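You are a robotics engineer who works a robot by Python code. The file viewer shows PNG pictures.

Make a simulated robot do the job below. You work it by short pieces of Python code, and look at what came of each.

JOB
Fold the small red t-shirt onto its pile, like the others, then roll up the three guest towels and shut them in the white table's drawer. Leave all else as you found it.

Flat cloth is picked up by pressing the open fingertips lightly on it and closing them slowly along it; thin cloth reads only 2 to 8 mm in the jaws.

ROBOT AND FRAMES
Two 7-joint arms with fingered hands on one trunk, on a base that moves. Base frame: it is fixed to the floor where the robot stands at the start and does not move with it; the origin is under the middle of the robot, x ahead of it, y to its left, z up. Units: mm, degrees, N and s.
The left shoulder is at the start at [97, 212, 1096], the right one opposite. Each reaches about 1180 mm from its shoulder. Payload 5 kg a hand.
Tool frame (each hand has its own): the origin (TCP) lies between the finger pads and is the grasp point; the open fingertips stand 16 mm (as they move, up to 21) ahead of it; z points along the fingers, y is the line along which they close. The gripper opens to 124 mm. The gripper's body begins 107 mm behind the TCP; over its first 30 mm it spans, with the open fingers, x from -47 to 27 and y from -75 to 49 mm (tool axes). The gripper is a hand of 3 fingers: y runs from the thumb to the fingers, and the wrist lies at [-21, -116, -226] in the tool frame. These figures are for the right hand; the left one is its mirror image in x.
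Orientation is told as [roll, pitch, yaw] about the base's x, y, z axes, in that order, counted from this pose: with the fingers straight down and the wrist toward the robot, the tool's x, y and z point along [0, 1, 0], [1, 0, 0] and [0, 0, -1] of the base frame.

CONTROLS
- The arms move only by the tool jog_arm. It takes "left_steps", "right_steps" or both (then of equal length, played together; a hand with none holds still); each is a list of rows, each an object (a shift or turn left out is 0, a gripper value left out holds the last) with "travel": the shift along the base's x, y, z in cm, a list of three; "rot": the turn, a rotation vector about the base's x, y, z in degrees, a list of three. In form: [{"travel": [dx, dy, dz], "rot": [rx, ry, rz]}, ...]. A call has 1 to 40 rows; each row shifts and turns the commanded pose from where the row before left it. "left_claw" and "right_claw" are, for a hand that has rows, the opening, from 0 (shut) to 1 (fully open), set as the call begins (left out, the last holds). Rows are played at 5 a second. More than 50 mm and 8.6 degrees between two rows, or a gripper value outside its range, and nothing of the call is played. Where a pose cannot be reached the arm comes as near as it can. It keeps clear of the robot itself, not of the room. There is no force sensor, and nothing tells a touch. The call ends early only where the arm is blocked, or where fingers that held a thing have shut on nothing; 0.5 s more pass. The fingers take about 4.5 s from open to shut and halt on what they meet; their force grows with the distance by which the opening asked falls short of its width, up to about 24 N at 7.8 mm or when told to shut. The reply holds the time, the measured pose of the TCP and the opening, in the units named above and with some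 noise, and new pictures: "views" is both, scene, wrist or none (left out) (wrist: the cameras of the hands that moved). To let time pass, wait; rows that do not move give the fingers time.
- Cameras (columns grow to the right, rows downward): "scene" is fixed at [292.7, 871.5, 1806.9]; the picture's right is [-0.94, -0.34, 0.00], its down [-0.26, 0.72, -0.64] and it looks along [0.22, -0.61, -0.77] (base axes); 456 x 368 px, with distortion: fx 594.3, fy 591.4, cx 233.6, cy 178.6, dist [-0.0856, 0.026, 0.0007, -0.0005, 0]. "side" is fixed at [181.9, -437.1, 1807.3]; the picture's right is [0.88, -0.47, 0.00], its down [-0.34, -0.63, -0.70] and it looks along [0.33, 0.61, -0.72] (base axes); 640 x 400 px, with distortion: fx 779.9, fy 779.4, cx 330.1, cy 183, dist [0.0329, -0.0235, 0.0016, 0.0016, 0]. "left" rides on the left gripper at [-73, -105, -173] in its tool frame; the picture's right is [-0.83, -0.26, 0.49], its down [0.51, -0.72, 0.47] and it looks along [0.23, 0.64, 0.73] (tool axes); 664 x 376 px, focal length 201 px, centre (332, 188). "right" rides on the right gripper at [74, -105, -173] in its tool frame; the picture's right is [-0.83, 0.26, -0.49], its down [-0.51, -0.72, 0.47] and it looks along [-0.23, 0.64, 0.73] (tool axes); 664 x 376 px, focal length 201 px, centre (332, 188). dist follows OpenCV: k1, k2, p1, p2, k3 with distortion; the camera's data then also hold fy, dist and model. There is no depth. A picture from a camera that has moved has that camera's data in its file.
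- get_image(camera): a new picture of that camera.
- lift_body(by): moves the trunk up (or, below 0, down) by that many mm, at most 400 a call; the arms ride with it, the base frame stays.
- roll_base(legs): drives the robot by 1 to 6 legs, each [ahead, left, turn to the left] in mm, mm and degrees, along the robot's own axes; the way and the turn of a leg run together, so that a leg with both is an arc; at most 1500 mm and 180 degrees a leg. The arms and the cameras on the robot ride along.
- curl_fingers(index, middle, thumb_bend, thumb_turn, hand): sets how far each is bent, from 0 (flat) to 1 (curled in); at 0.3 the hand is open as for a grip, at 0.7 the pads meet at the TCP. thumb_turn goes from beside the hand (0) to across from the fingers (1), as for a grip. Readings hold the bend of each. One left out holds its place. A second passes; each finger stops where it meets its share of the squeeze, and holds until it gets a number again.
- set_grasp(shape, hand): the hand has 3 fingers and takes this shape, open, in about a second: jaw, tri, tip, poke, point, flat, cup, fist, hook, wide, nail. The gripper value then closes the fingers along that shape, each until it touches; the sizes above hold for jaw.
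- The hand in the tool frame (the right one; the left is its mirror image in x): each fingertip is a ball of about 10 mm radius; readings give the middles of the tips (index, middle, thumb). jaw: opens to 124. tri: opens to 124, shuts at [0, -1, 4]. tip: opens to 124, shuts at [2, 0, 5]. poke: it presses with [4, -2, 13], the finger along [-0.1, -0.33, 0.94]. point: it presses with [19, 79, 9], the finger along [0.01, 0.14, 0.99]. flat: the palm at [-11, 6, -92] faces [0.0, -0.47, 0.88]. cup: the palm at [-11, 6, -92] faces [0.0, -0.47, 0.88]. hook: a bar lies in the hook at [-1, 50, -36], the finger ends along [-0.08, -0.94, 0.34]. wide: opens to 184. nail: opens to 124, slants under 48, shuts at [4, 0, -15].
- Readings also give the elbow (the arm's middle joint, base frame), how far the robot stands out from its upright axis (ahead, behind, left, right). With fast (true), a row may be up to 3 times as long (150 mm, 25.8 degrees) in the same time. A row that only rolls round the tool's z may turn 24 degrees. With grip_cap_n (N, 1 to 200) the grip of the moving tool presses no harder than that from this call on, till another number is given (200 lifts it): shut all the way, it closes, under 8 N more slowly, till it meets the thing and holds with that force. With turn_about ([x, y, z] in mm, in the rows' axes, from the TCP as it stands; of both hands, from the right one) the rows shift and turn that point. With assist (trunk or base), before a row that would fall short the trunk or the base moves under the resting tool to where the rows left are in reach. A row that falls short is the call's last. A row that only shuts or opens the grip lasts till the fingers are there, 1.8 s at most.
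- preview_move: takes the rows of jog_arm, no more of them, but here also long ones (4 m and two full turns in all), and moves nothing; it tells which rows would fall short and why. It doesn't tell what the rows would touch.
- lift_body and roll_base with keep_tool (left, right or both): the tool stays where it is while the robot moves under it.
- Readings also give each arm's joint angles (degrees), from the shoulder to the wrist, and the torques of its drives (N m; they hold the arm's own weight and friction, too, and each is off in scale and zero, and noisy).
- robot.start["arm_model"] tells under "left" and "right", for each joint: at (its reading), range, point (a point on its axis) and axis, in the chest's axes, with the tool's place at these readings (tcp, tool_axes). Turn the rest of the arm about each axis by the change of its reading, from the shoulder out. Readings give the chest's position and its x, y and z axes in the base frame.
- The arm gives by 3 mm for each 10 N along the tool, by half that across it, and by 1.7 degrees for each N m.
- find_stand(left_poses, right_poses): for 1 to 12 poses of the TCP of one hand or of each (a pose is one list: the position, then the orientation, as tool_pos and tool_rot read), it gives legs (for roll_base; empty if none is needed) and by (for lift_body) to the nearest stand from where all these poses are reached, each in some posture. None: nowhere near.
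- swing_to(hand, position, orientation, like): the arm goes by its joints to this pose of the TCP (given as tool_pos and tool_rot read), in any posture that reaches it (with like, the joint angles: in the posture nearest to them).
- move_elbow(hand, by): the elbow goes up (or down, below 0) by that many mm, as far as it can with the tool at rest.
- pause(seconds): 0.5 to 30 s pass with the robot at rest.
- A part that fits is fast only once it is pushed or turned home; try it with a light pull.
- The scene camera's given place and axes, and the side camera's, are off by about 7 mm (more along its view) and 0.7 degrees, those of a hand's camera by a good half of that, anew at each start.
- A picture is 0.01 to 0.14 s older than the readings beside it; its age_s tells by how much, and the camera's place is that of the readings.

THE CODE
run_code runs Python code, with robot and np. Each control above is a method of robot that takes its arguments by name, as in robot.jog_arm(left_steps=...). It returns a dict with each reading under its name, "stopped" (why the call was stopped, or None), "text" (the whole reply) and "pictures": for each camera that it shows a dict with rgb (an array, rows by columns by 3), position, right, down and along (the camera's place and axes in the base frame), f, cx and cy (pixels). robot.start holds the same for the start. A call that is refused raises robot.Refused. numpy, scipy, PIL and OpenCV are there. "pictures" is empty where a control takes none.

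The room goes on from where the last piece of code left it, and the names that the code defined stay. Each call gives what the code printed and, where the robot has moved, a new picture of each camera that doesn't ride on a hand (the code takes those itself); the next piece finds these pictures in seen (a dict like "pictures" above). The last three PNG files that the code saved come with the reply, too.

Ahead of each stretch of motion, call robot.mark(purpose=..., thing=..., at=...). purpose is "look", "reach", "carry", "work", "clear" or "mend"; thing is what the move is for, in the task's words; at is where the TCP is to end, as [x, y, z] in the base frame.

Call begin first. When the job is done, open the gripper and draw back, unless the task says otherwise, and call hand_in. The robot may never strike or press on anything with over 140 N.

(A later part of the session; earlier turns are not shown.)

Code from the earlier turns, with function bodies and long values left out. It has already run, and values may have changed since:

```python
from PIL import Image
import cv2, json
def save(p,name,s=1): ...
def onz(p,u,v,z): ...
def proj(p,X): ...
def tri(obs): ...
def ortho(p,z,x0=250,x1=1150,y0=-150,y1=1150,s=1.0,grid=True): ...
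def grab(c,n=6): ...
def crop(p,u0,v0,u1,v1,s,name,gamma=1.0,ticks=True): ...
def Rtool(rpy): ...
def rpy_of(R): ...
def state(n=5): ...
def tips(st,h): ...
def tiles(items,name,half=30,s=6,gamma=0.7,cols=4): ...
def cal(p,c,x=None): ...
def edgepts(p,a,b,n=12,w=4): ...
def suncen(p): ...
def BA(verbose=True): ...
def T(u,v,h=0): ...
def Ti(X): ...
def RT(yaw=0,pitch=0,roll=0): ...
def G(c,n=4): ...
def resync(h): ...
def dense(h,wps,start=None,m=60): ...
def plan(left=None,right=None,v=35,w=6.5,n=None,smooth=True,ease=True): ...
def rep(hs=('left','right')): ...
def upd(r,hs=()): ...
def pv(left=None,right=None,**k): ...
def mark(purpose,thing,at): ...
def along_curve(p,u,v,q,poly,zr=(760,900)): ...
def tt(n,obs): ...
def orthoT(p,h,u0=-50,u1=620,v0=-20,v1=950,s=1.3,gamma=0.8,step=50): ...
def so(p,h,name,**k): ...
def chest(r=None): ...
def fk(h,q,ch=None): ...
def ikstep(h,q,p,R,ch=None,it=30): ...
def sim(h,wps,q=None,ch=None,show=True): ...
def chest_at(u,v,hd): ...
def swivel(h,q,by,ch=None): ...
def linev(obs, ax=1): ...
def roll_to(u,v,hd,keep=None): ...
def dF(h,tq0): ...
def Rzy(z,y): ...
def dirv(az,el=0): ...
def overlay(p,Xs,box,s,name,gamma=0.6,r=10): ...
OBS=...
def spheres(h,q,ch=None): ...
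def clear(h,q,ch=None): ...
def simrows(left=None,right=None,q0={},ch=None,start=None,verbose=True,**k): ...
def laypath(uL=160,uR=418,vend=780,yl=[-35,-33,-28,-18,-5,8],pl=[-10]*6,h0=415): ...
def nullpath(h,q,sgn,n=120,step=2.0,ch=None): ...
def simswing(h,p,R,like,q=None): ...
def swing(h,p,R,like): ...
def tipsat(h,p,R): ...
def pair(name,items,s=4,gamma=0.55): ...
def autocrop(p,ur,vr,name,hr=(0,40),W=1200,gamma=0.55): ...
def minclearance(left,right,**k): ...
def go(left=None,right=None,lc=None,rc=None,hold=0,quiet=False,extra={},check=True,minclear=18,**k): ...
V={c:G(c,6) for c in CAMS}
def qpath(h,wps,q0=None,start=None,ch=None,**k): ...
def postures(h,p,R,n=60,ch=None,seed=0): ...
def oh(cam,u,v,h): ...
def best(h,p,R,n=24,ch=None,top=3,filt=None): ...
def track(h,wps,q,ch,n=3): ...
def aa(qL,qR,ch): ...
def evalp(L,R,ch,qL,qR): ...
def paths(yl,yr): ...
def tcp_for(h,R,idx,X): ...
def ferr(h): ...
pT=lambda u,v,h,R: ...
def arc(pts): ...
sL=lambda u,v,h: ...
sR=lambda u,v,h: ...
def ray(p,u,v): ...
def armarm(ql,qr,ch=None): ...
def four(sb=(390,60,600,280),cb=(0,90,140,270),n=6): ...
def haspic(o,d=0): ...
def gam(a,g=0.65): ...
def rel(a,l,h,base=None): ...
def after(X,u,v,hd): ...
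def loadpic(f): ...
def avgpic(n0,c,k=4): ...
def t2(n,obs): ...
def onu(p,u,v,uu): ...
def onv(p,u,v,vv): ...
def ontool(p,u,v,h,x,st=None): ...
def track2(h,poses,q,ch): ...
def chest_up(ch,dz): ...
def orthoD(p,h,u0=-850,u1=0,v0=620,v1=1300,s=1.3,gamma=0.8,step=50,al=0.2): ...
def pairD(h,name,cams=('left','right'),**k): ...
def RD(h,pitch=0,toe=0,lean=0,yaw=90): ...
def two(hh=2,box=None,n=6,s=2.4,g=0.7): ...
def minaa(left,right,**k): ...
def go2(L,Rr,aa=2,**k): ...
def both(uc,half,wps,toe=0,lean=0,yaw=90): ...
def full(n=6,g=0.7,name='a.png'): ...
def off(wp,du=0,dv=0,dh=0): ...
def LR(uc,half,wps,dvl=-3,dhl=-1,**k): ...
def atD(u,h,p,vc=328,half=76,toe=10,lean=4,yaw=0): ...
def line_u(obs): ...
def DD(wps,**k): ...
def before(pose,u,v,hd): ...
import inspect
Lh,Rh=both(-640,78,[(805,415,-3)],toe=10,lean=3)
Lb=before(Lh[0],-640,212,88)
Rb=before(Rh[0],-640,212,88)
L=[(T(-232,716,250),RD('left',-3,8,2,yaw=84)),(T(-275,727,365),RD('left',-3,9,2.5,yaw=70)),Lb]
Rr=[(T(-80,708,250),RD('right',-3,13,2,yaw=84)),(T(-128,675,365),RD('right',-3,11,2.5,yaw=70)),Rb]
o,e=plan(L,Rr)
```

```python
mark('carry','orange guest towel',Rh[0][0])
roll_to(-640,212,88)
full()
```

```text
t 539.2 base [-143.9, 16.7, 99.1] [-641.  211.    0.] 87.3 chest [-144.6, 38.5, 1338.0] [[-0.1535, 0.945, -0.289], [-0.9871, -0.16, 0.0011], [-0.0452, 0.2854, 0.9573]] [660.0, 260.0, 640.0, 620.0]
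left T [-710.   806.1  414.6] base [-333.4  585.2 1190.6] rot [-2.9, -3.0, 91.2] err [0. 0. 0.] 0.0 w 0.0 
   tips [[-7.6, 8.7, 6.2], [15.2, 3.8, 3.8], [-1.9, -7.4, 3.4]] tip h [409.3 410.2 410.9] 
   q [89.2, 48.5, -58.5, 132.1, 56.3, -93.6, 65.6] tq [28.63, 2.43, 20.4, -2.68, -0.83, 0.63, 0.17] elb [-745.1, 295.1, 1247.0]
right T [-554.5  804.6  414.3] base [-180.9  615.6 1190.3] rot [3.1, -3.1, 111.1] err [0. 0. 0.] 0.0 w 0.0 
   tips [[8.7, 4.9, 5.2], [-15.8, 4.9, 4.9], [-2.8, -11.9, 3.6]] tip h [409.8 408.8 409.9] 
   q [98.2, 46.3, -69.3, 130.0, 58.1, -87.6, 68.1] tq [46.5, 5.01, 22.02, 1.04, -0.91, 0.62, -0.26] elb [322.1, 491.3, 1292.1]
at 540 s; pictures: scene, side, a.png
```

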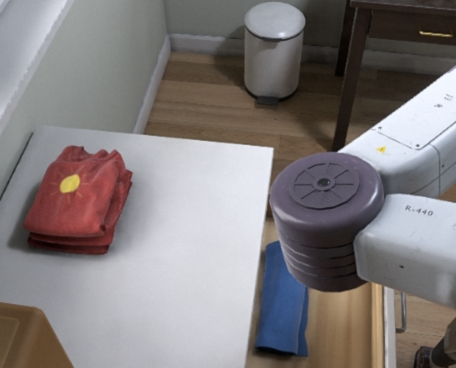

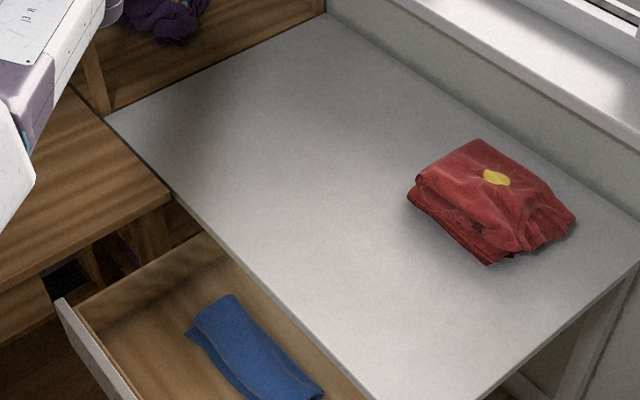

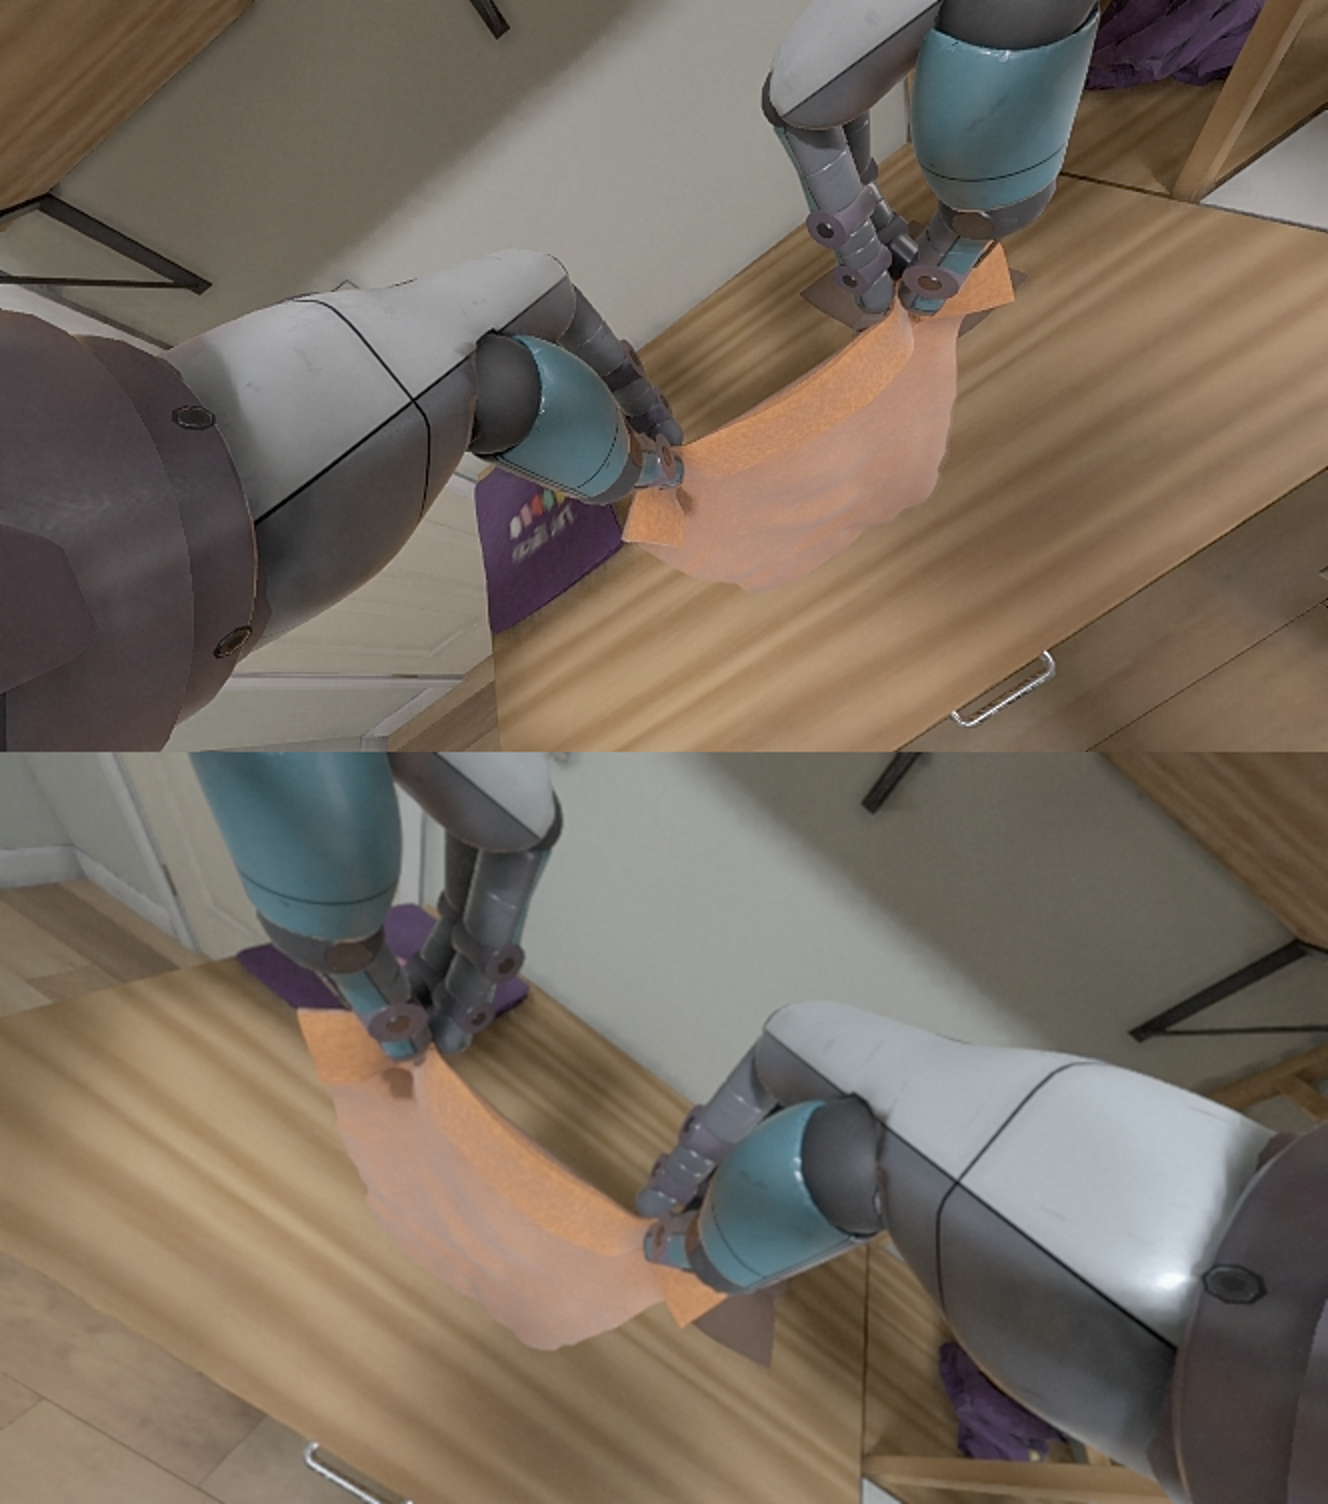

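```python
L,Rr=both(-635,79,[(812,385,-3),(960,232,-6),(1108,82,-14)],toe=10,lean=3)
mark('work','orange guest towel',Rr[-1][0])
go2(L,Rr,aa=-10,v=26)
two(8,(-800,-470,760,1180),s=2.0)
```

```text
t 544.7 rows 19 clear (140, 'hand', 'desk', 'left', 18)
left T [-716.  1107.2   82.3] base [-401.   878.6  858.3] rot [-3.1, -13.6, 91.7] err [-1.8 -1.2  0.3] 0.4 w 0.0 
   tips [[-7.6, 8.7, 6.2], [15.2, 3.8, 3.8], [-1.9, -7.4, 3.4]] tip h [78.7 78.7 77.4] 
   q [71.8, 33.4, -69.2, 80.6, 26.0, -45.2, 52.6] tq [36.88, 3.52, 22.96, 8.49, -0.43, 1.08, 0.12] elb [-646.9, 330.0, 1102.8]
right T [-558.5 1108.2   81.7] base [-247.1  911.9  857.7] rot [2.9, -14.0, 111.7] err [-2.5 -0.3 -0.3] 0.2 w 0.0 
   tips [[8.2, 5.7, 6.3], [-14.7, 5.5, 5.5], [-2.8, -11.9, 3.6]] tip h [77.4 77.  75.2] 
   q [78.8, 28.5, -80.1, 76.8, 27.8, -41.5, 56.9] tq [63.9, 6.73, 22.4, 9.25, -0.66, 0.8, -0.11] elb [192.1, 507.2, 1132.0]
at 545 s; pictures: scene, side, a.png, b.png
```

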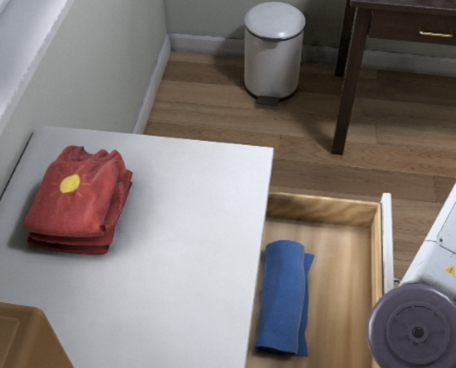

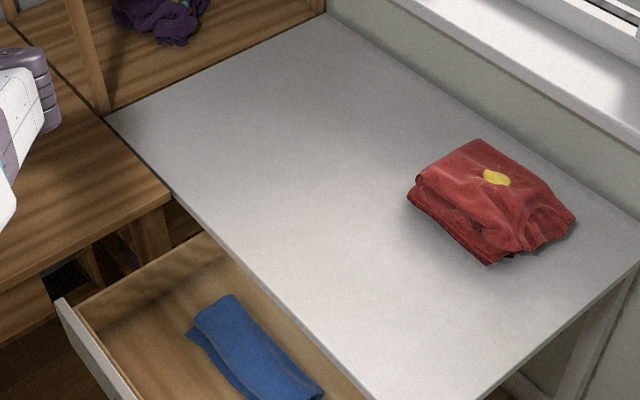

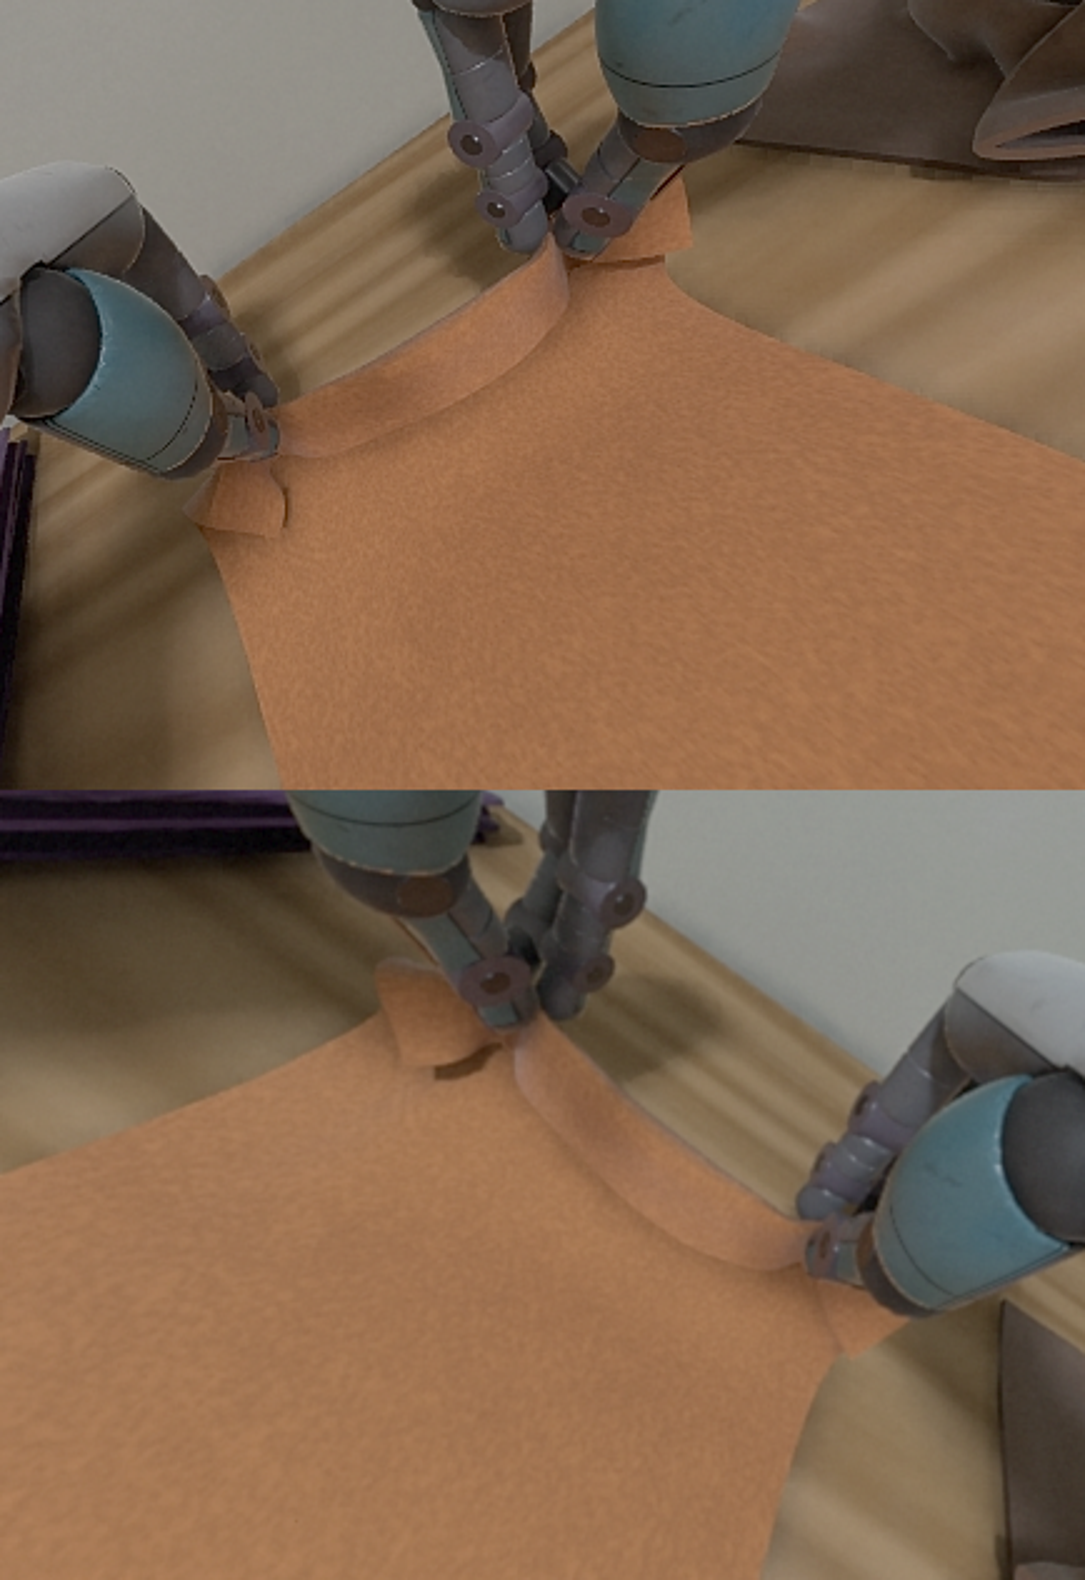

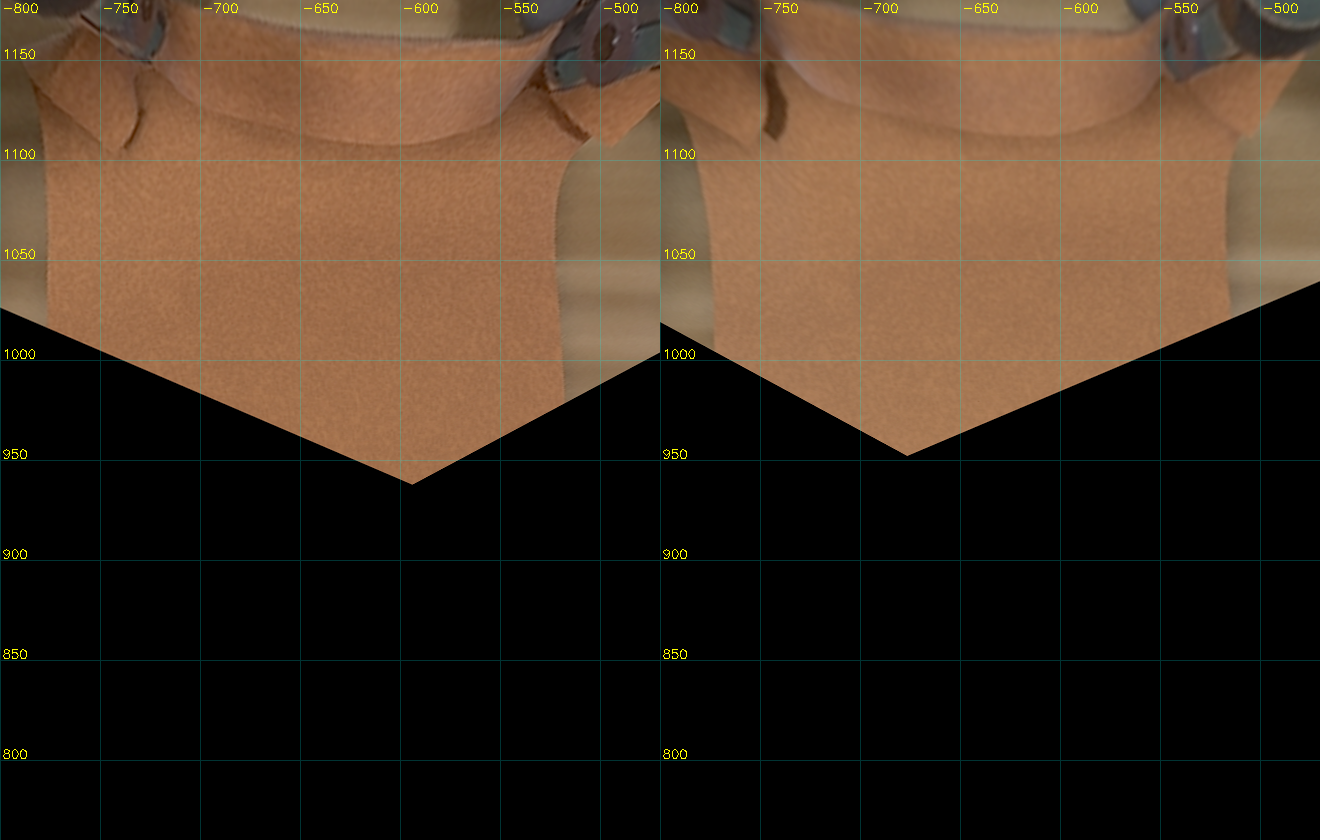

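```python
for toe,lean in [(10,3),(8,3),(6,3),(6,2),(4,3),(4,5)]:
    L,Rr=both(-637,83,[(1110,55,-34),(1095,32,-42)],toe=toe,lean=lean)
    print(toe,lean,minaa(L,Rr),minclearance(L,Rr))
simrows(L,Rr)
print(Ti(V['left']['position']),Ti(V['right']['position']))
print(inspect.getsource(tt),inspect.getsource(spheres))
```

```text
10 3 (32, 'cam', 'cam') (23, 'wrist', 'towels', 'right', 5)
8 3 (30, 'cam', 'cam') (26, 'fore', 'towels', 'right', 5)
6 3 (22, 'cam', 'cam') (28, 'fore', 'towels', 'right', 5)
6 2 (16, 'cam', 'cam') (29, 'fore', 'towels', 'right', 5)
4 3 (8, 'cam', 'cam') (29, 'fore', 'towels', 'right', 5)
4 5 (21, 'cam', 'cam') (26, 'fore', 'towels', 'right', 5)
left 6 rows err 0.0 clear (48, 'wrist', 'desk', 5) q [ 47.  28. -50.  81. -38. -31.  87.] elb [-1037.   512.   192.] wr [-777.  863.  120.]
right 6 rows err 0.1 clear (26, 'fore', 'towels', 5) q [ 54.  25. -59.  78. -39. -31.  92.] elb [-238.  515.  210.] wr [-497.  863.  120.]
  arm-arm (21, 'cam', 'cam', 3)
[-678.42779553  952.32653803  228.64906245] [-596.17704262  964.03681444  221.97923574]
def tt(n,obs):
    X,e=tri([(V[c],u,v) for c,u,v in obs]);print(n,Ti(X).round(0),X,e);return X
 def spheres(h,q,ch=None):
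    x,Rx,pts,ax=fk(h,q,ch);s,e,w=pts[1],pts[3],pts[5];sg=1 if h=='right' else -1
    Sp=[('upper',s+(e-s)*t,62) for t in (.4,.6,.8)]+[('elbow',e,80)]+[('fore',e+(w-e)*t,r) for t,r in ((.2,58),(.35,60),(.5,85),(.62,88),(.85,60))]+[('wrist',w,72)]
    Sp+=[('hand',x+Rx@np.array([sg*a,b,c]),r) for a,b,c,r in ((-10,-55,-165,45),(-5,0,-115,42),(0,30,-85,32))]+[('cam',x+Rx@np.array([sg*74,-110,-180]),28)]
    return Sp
at 545 s; pictures: none, as the robot has not moved
```

```python
L,Rr=both(-637,82.5,[(1115,54,-38)],toe=5,lean=3)
mark('work','orange guest towel',Rr[-1][0])
go2(L,Rr,aa=-10,v=15,w=6)
two(8,(-800,-470,980,1220),s=2.0)
```

```text
t 546.5 rows 6 clear (63, 'fore', 'towels', 'right', 5)
left T [-720.9 1114.6   55. ] base [-407.4  884.9  831. ] rot [-3.3, -37.9, 97.0] err [-1.3 -0.7  1. ] 0.3 w 0.0 
   tips [[-7.6, 8.7, 6.2], [15.2, 3.8, 3.8], [-1.9, -7.4, 3.4]] tip h [55.8 53.7 47.9] 
   q [53.6, 29.4, -54.9, 81.0, -24.7, -34.9, 79.4] tq [31.87, 6.69, 19.38, 12.77, -0.59, -0.03, 0.12] elb [-609.0, 261.0, 999.1]
right T [-556.9 1115.    55.3] base [-246.9  918.9  831.3] rot [2.7, -38.0, 106.9] err [-2.3 -0.5  1.3] 0.3 w 0.0 
   tips [[12.2, 4.0, 4.7], [-14.7, 5.5, 5.5], [-2.1, -11.1, 4.5]] tip h [54.5 53.8 44.8] 
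   q [59.4, 25.6, -63.3, 77.6, -25.0, -34.7, 82.9] tq [54.0, 8.3, 18.36, 13.21, -0.93, -0.08, -0.33] elb [185.1, 429.0, 1015.0]
at 547 s; pictures: scene, side, a.png, b.png
```

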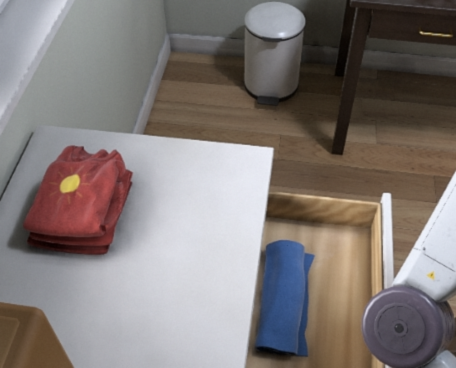

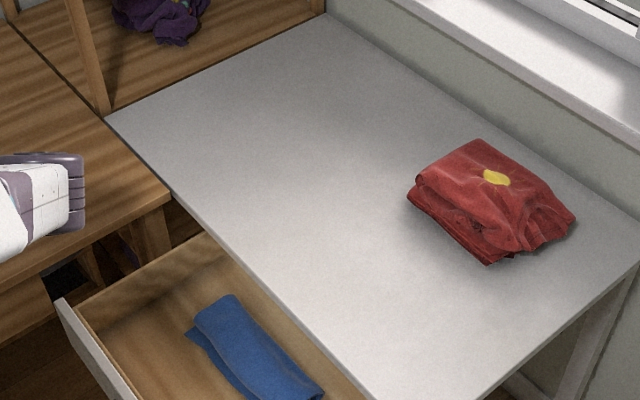

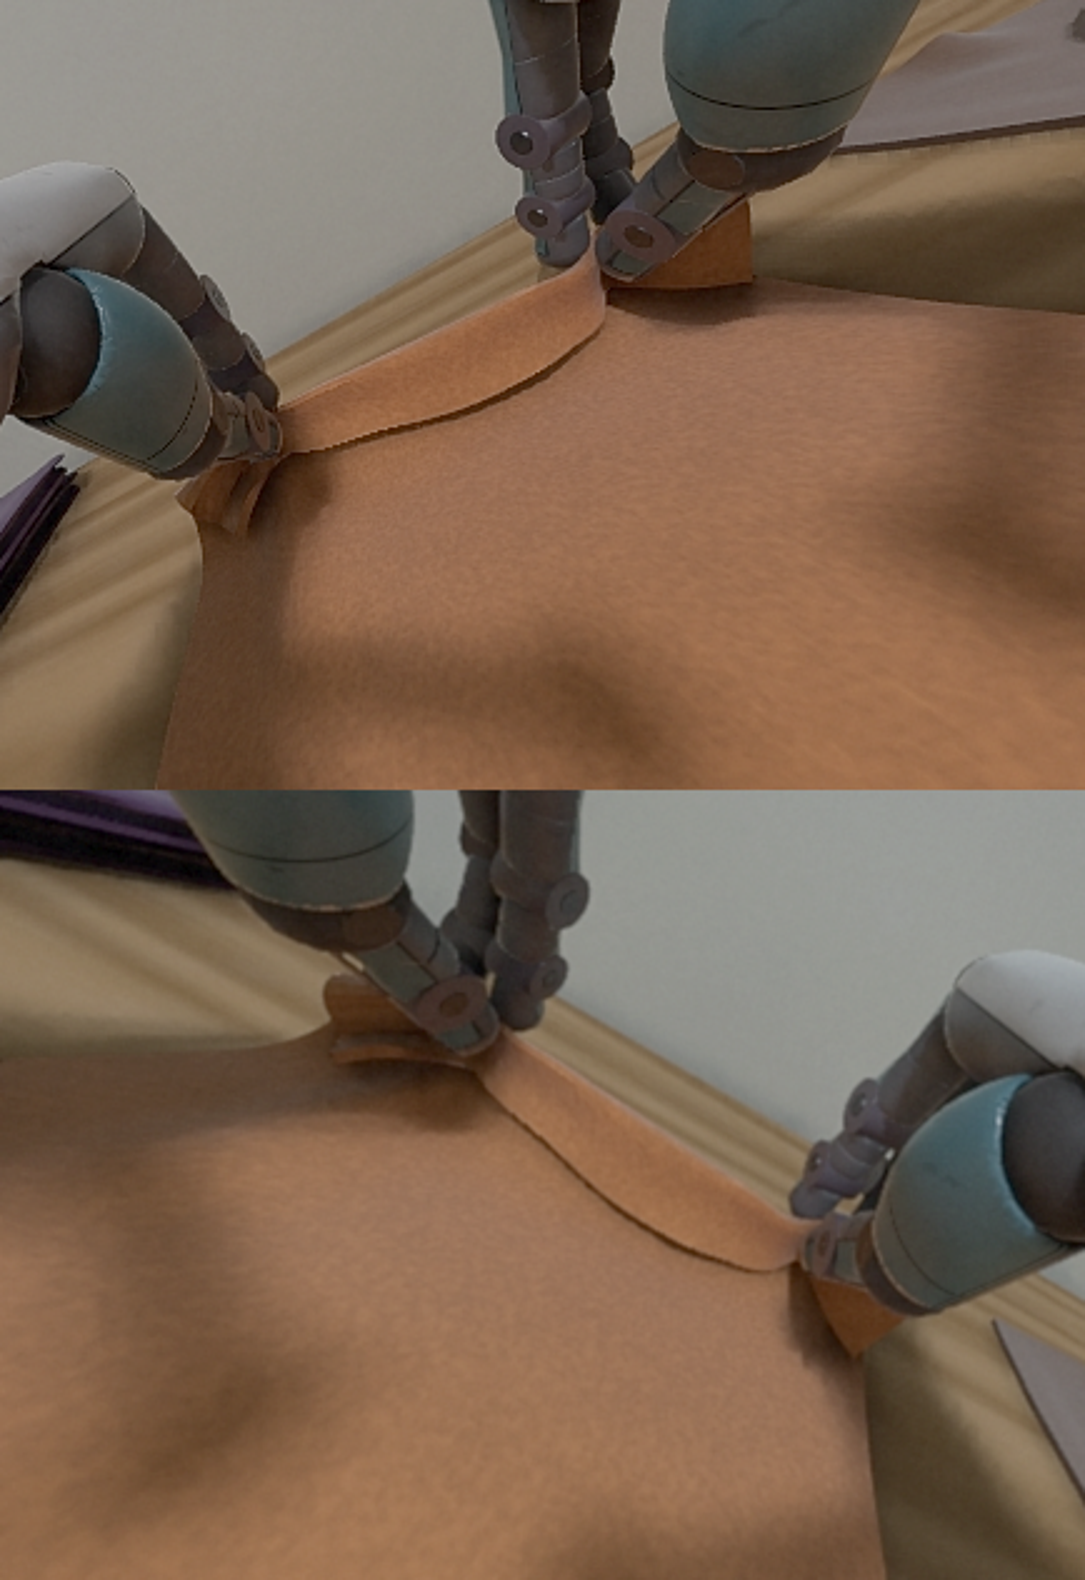

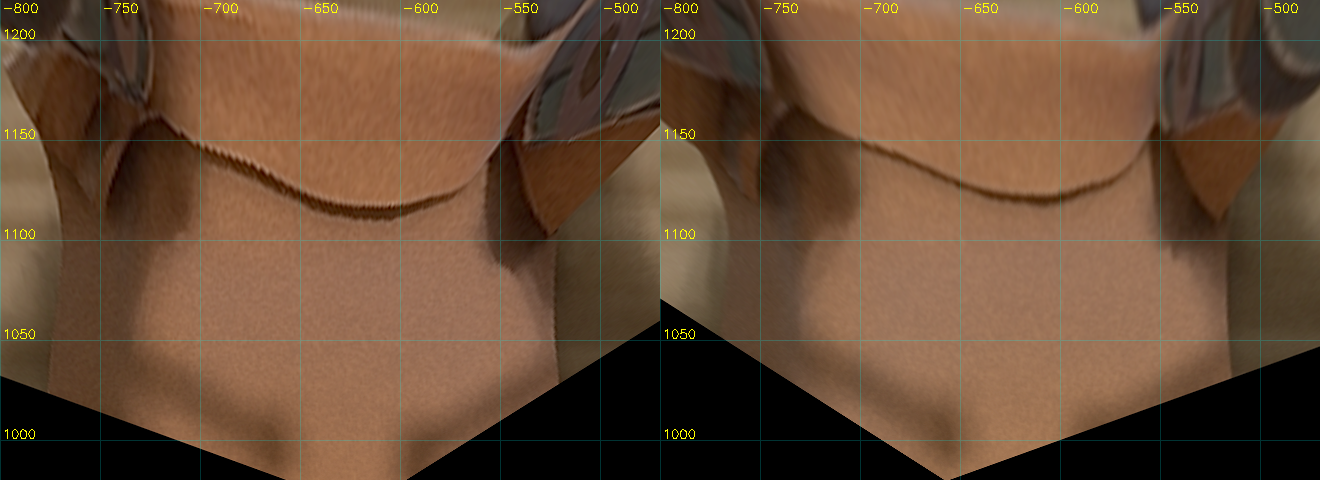

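```python
L,Rr=LR(-637,82.5,[(1113,39,-40),(1101,32.5,-41),(1081,30.5,-41)],dvl=0,dhl=-2,toe=5,lean=3)
mark('work','orange guest towel',Rr[-1][0])
go2(L,Rr,aa=-10,v=9,w=6)
two(8,(-800,-470,980,1220),s=2.0)
```

```text
t 548.9 rows 8 clear (28, 'fore', 'towels', 'right', 7)
left T [-721.8 1080.1   29. ] base [-401.2  850.9  805. ] rot [-2.9, -41.1, 96.6] err [-2.1 -1.4  0.5] 0.2 w 0.0 
   tips [[-7.6, 8.7, 6.2], [14.5, 3.3, 4.2], [-1.9, -7.4, 3.4]] tip h [30.3 27.5 21.6] 
   q [47.0, 29.0, -51.5, 83.2, -36.3, -33.8, 85.1] tq [29.75, 6.26, 17.46, 12.96, -0.53, -0.32, 0.03] elb [-601.1, 223.1, 969.9]
right T [-557.2 1080.2   31.6] base [-240.1  884.8  807.6] rot [3.2, -41.0, 106.6] err [-2.5 -1.3  1.1] 0.2 w 0.0 
   tips [[13.3, 3.1, 4.5], [-14.7, 5.5, 5.5], [-2.1, -11.1, 4.5]] tip h [30.8 30.4 20.8] 
   q [53.1, 26.0, -60.4, 80.3, -36.1, -34.3, 88.9] tq [49.11, 9.7, 17.37, 13.48, -0.82, -0.12, -0.34] elb [195.1, 393.7, 986.0]
at 549 s; pictures: scene, side, a.png, b.png
```

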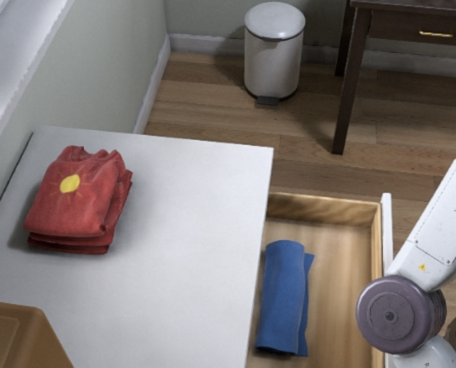

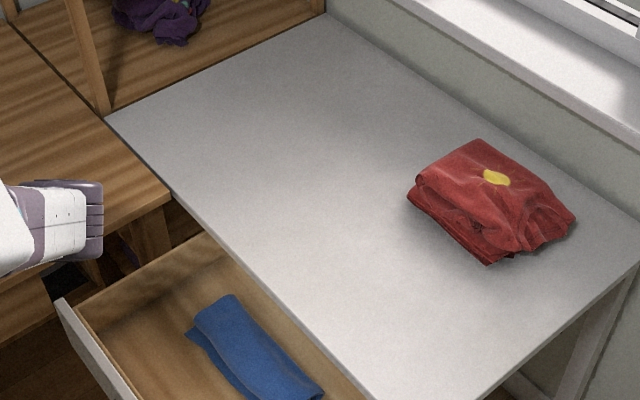

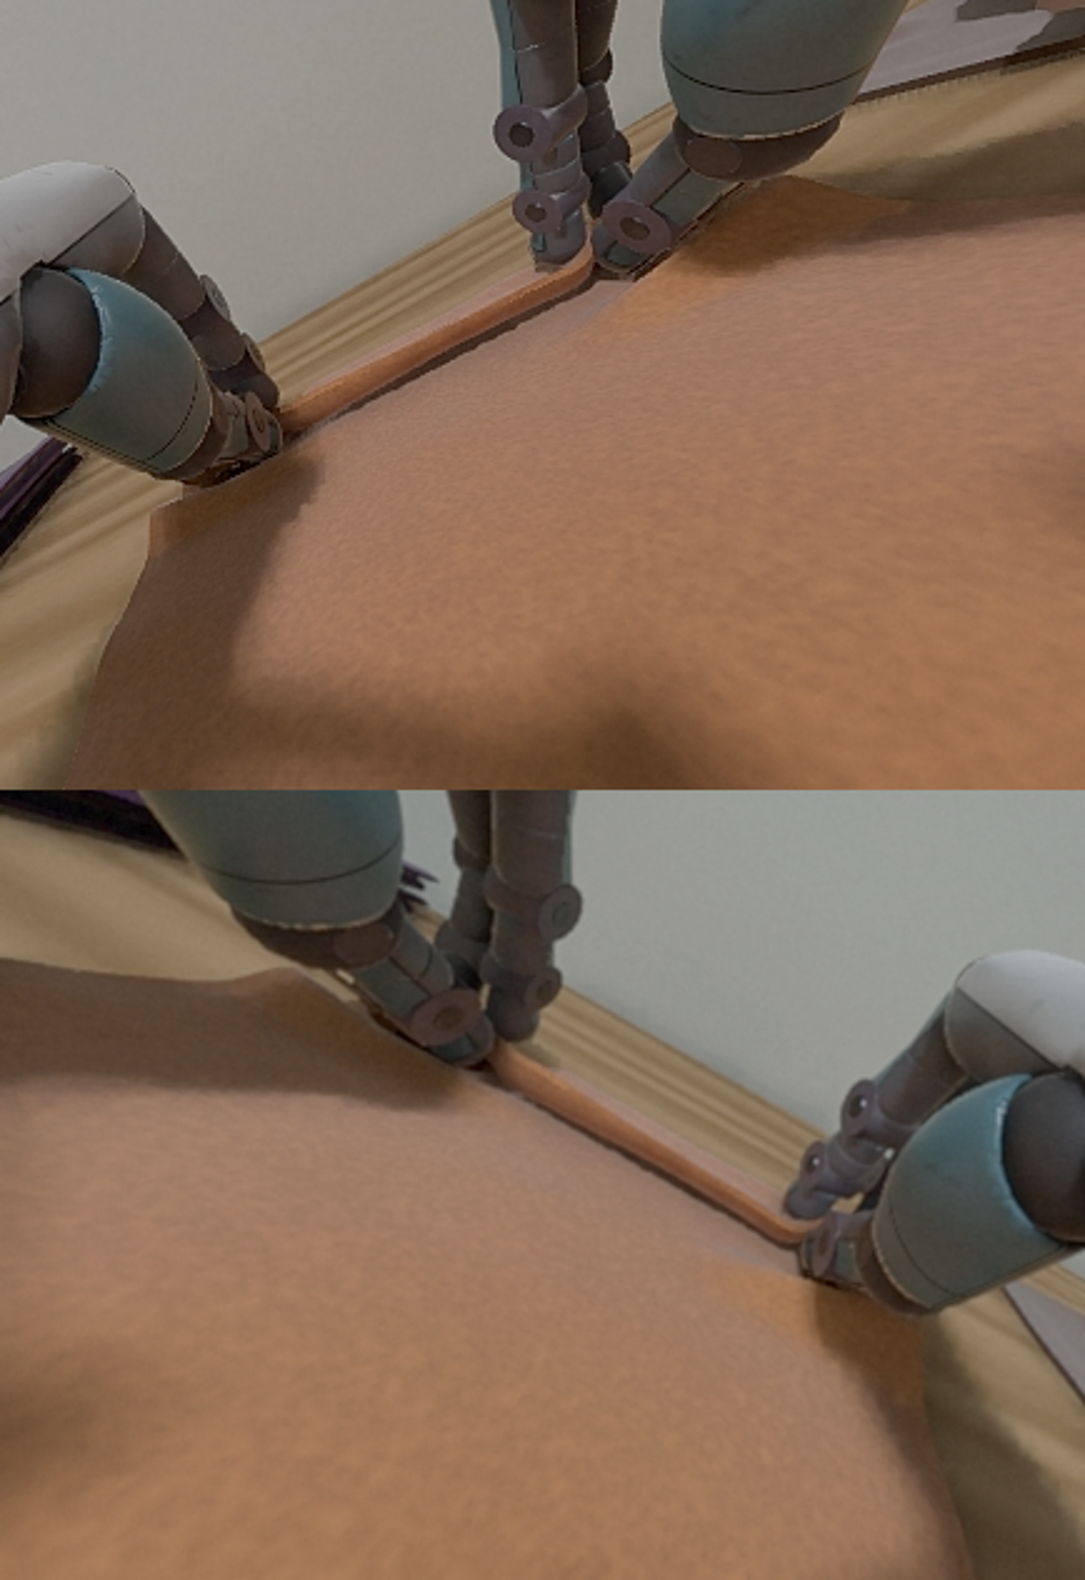

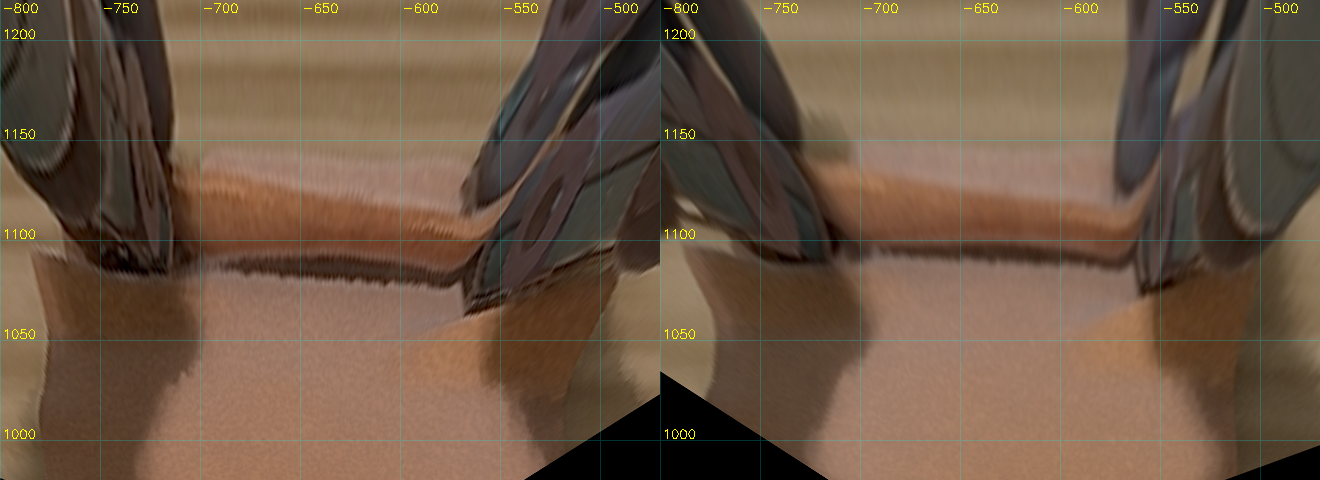

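```python
wps=[(1075.5,33,-33.5),(1071,33.5,-25.5),(1066.5,33,-17.5),(1062,32.5,-10),(1058,32,-4),(1055,33,-1)]
L,Rr=LR(-637,82.5,wps,dvl=0,dhl=-1.5,toe=6,lean=3)
mark('work','orange guest towel',Rr[-1][0])
go2(L,Rr,aa=-10,n=6,ease=False,lc=0.24,rc=0.24,quiet=True,v=9,w=8)
L,Rr=LR(-637,82,[(1056,52,2),(1085,72,8)],dvl=0,dhl=-1.5,toe=8,lean=3)
mark('reach','orange guest towel',Rr[-1][0])
go2(L,Rr,aa=-10,v=16)
two(18,(-800,-470,980,1180),s=2.0)
```

```text
t 553.2 rows 5 clear (93, 'hand', 'desk', 'left', 0)
left T [-721.1 1084.6   70.5] base [-401.4  855.5  846.5] rot [-3.3, 7.8, 93.8] err [-2.  -0.8  0. ] 0.4 w 31.6 
   tips [[-9.6, 24.8, 5.3], [14.8, 25.4, 5.4], [0.2, -25.3, 3.0]] tip h [62.4 60.9 71. ] 
   q [76.1, 28.4, -67.7, 71.2, 47.9, -61.6, 38.2] tq [39.74, 2.15, 21.48, 8.01, -0.13, 1.09, 0.09] elb [-615.0, 368.9, 1121.1]
right T [-557.4 1084.8   71.8] base [-241.2  889.3  847.8] rot [2.9, 8.1, 109.9] err [-2.3 -0.6 -0.2] 0.2 w 29.1 
   tips [[8.4, 25.2, 4.4], [-14.6, 26.0, 5.1], [-0.1, -25.2, 2.6]] tip h [64.3 62.4 72.8] 
   q [82.4, 22.6, -77.9, 66.4, 53.3, -57.8, 38.5] tq [67.02, 5.08, 20.23, 9.23, -0.35, 0.94, -0.23] elb [142.2, 527.9, 1152.0]
at 553 s; pictures: scene, side, a.png, b.png
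```

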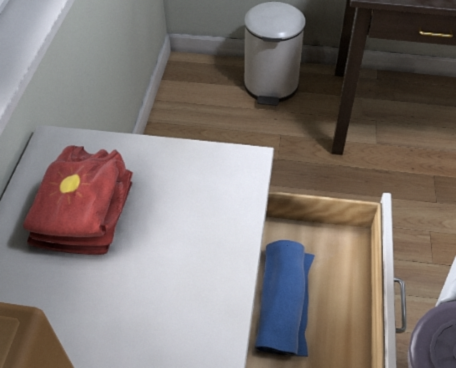

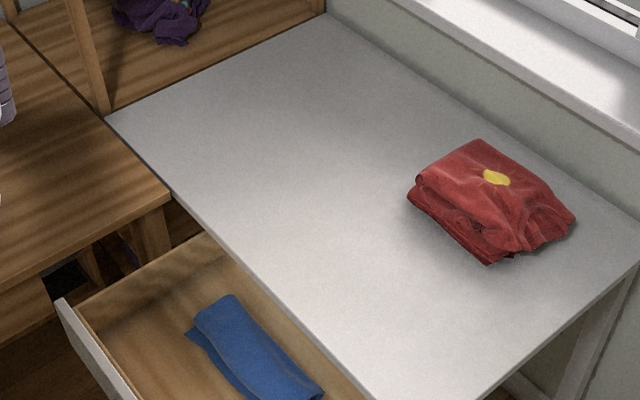

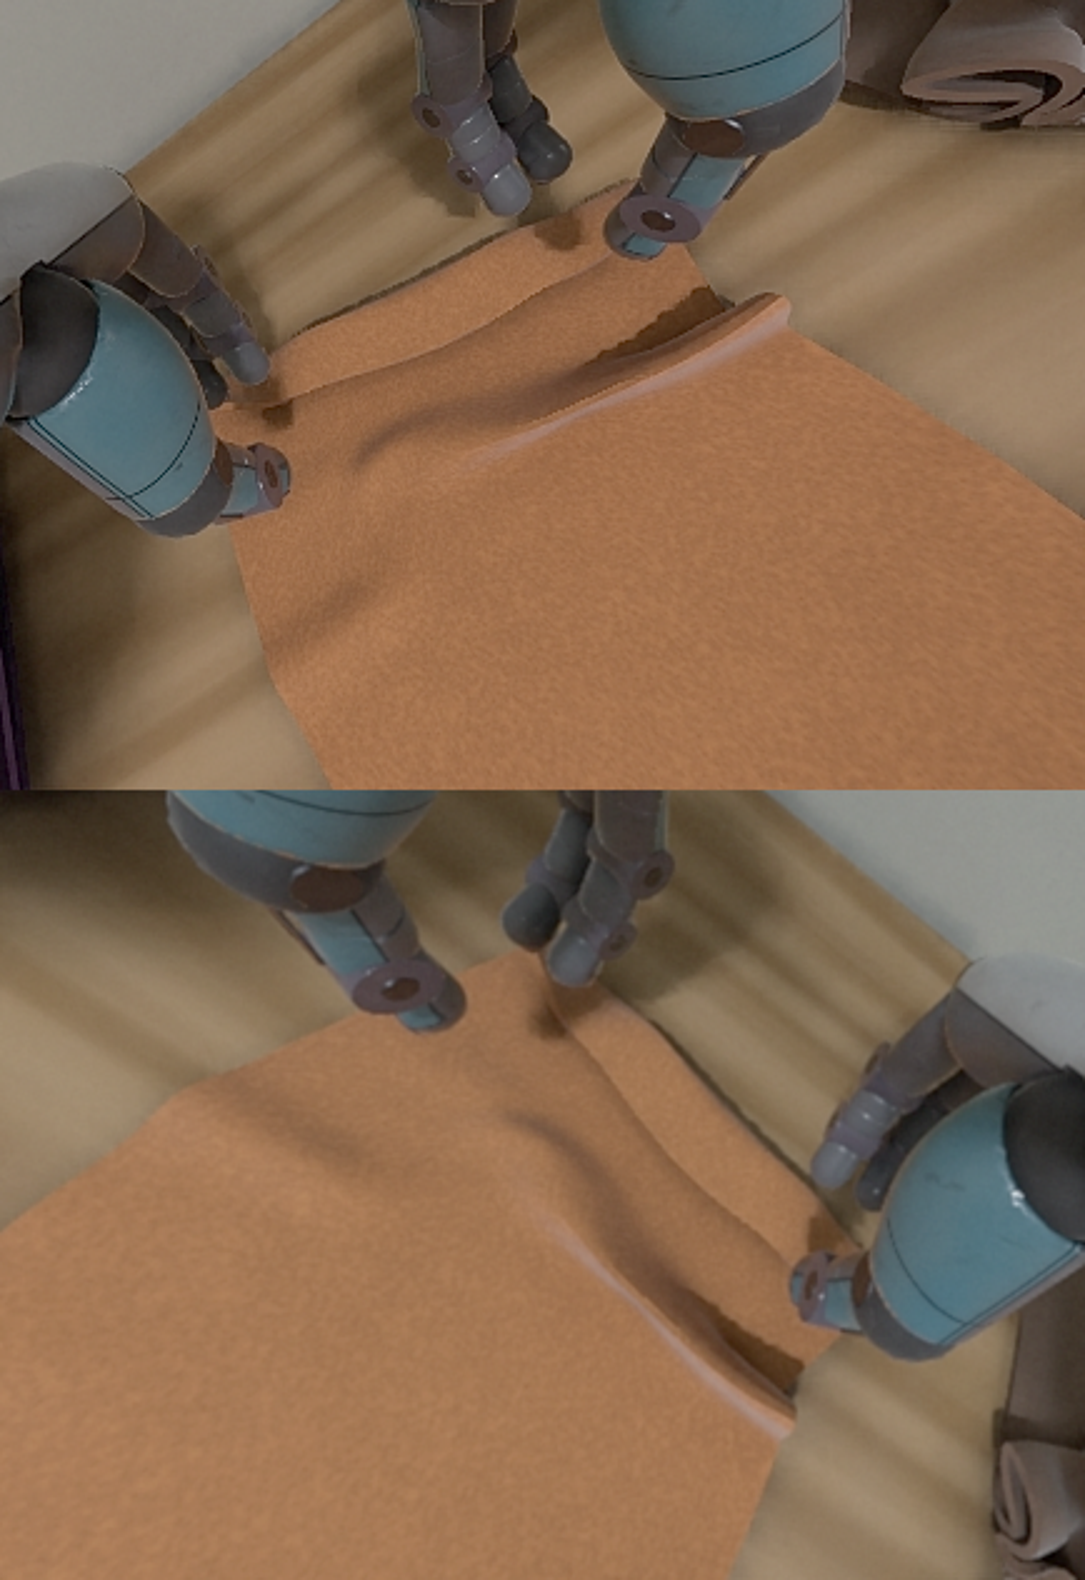

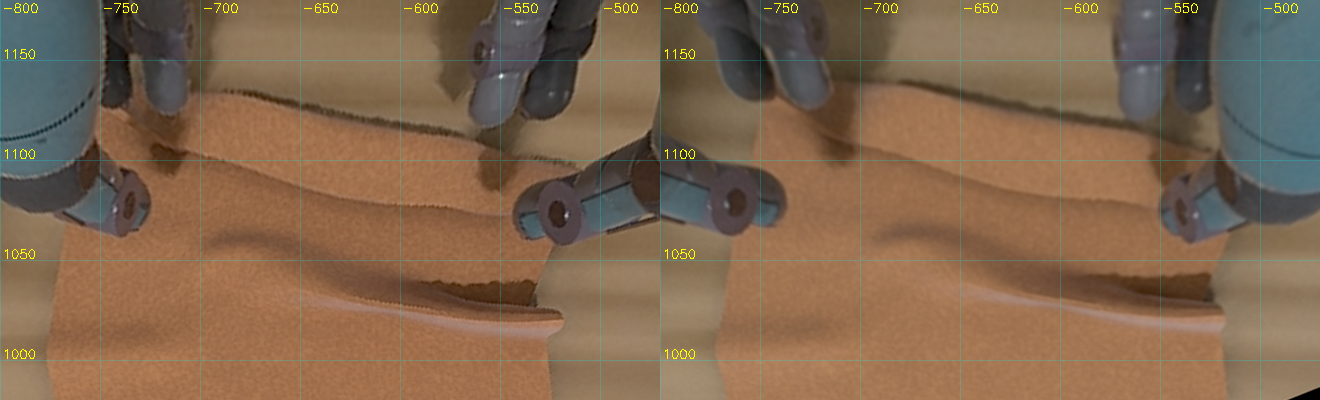

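```python
for c in ['left','right']: V[c]=G(c,10)
a=gam(V['left']['rgb'][110:290,290:570],0.8);b=gam(V['right']['rgb'][100:330,100:380],0.8)
Image.fromarray(np.vstack([cv2.resize(a,None,fx=4.5,fy=4.5,interpolation=cv2.INTER_CUBIC),cv2.resize(b,None,fx=4.5,fy=4.5,interpolation=cv2.INTER_CUBIC)])).save('a.png')
pairD(10,'b.png',u0=-800,u1=-480,v0=860,v1=1180,s=2.2,gamma=0.8)
```

```text
at 553 s; pictures: a.png, b.png
```

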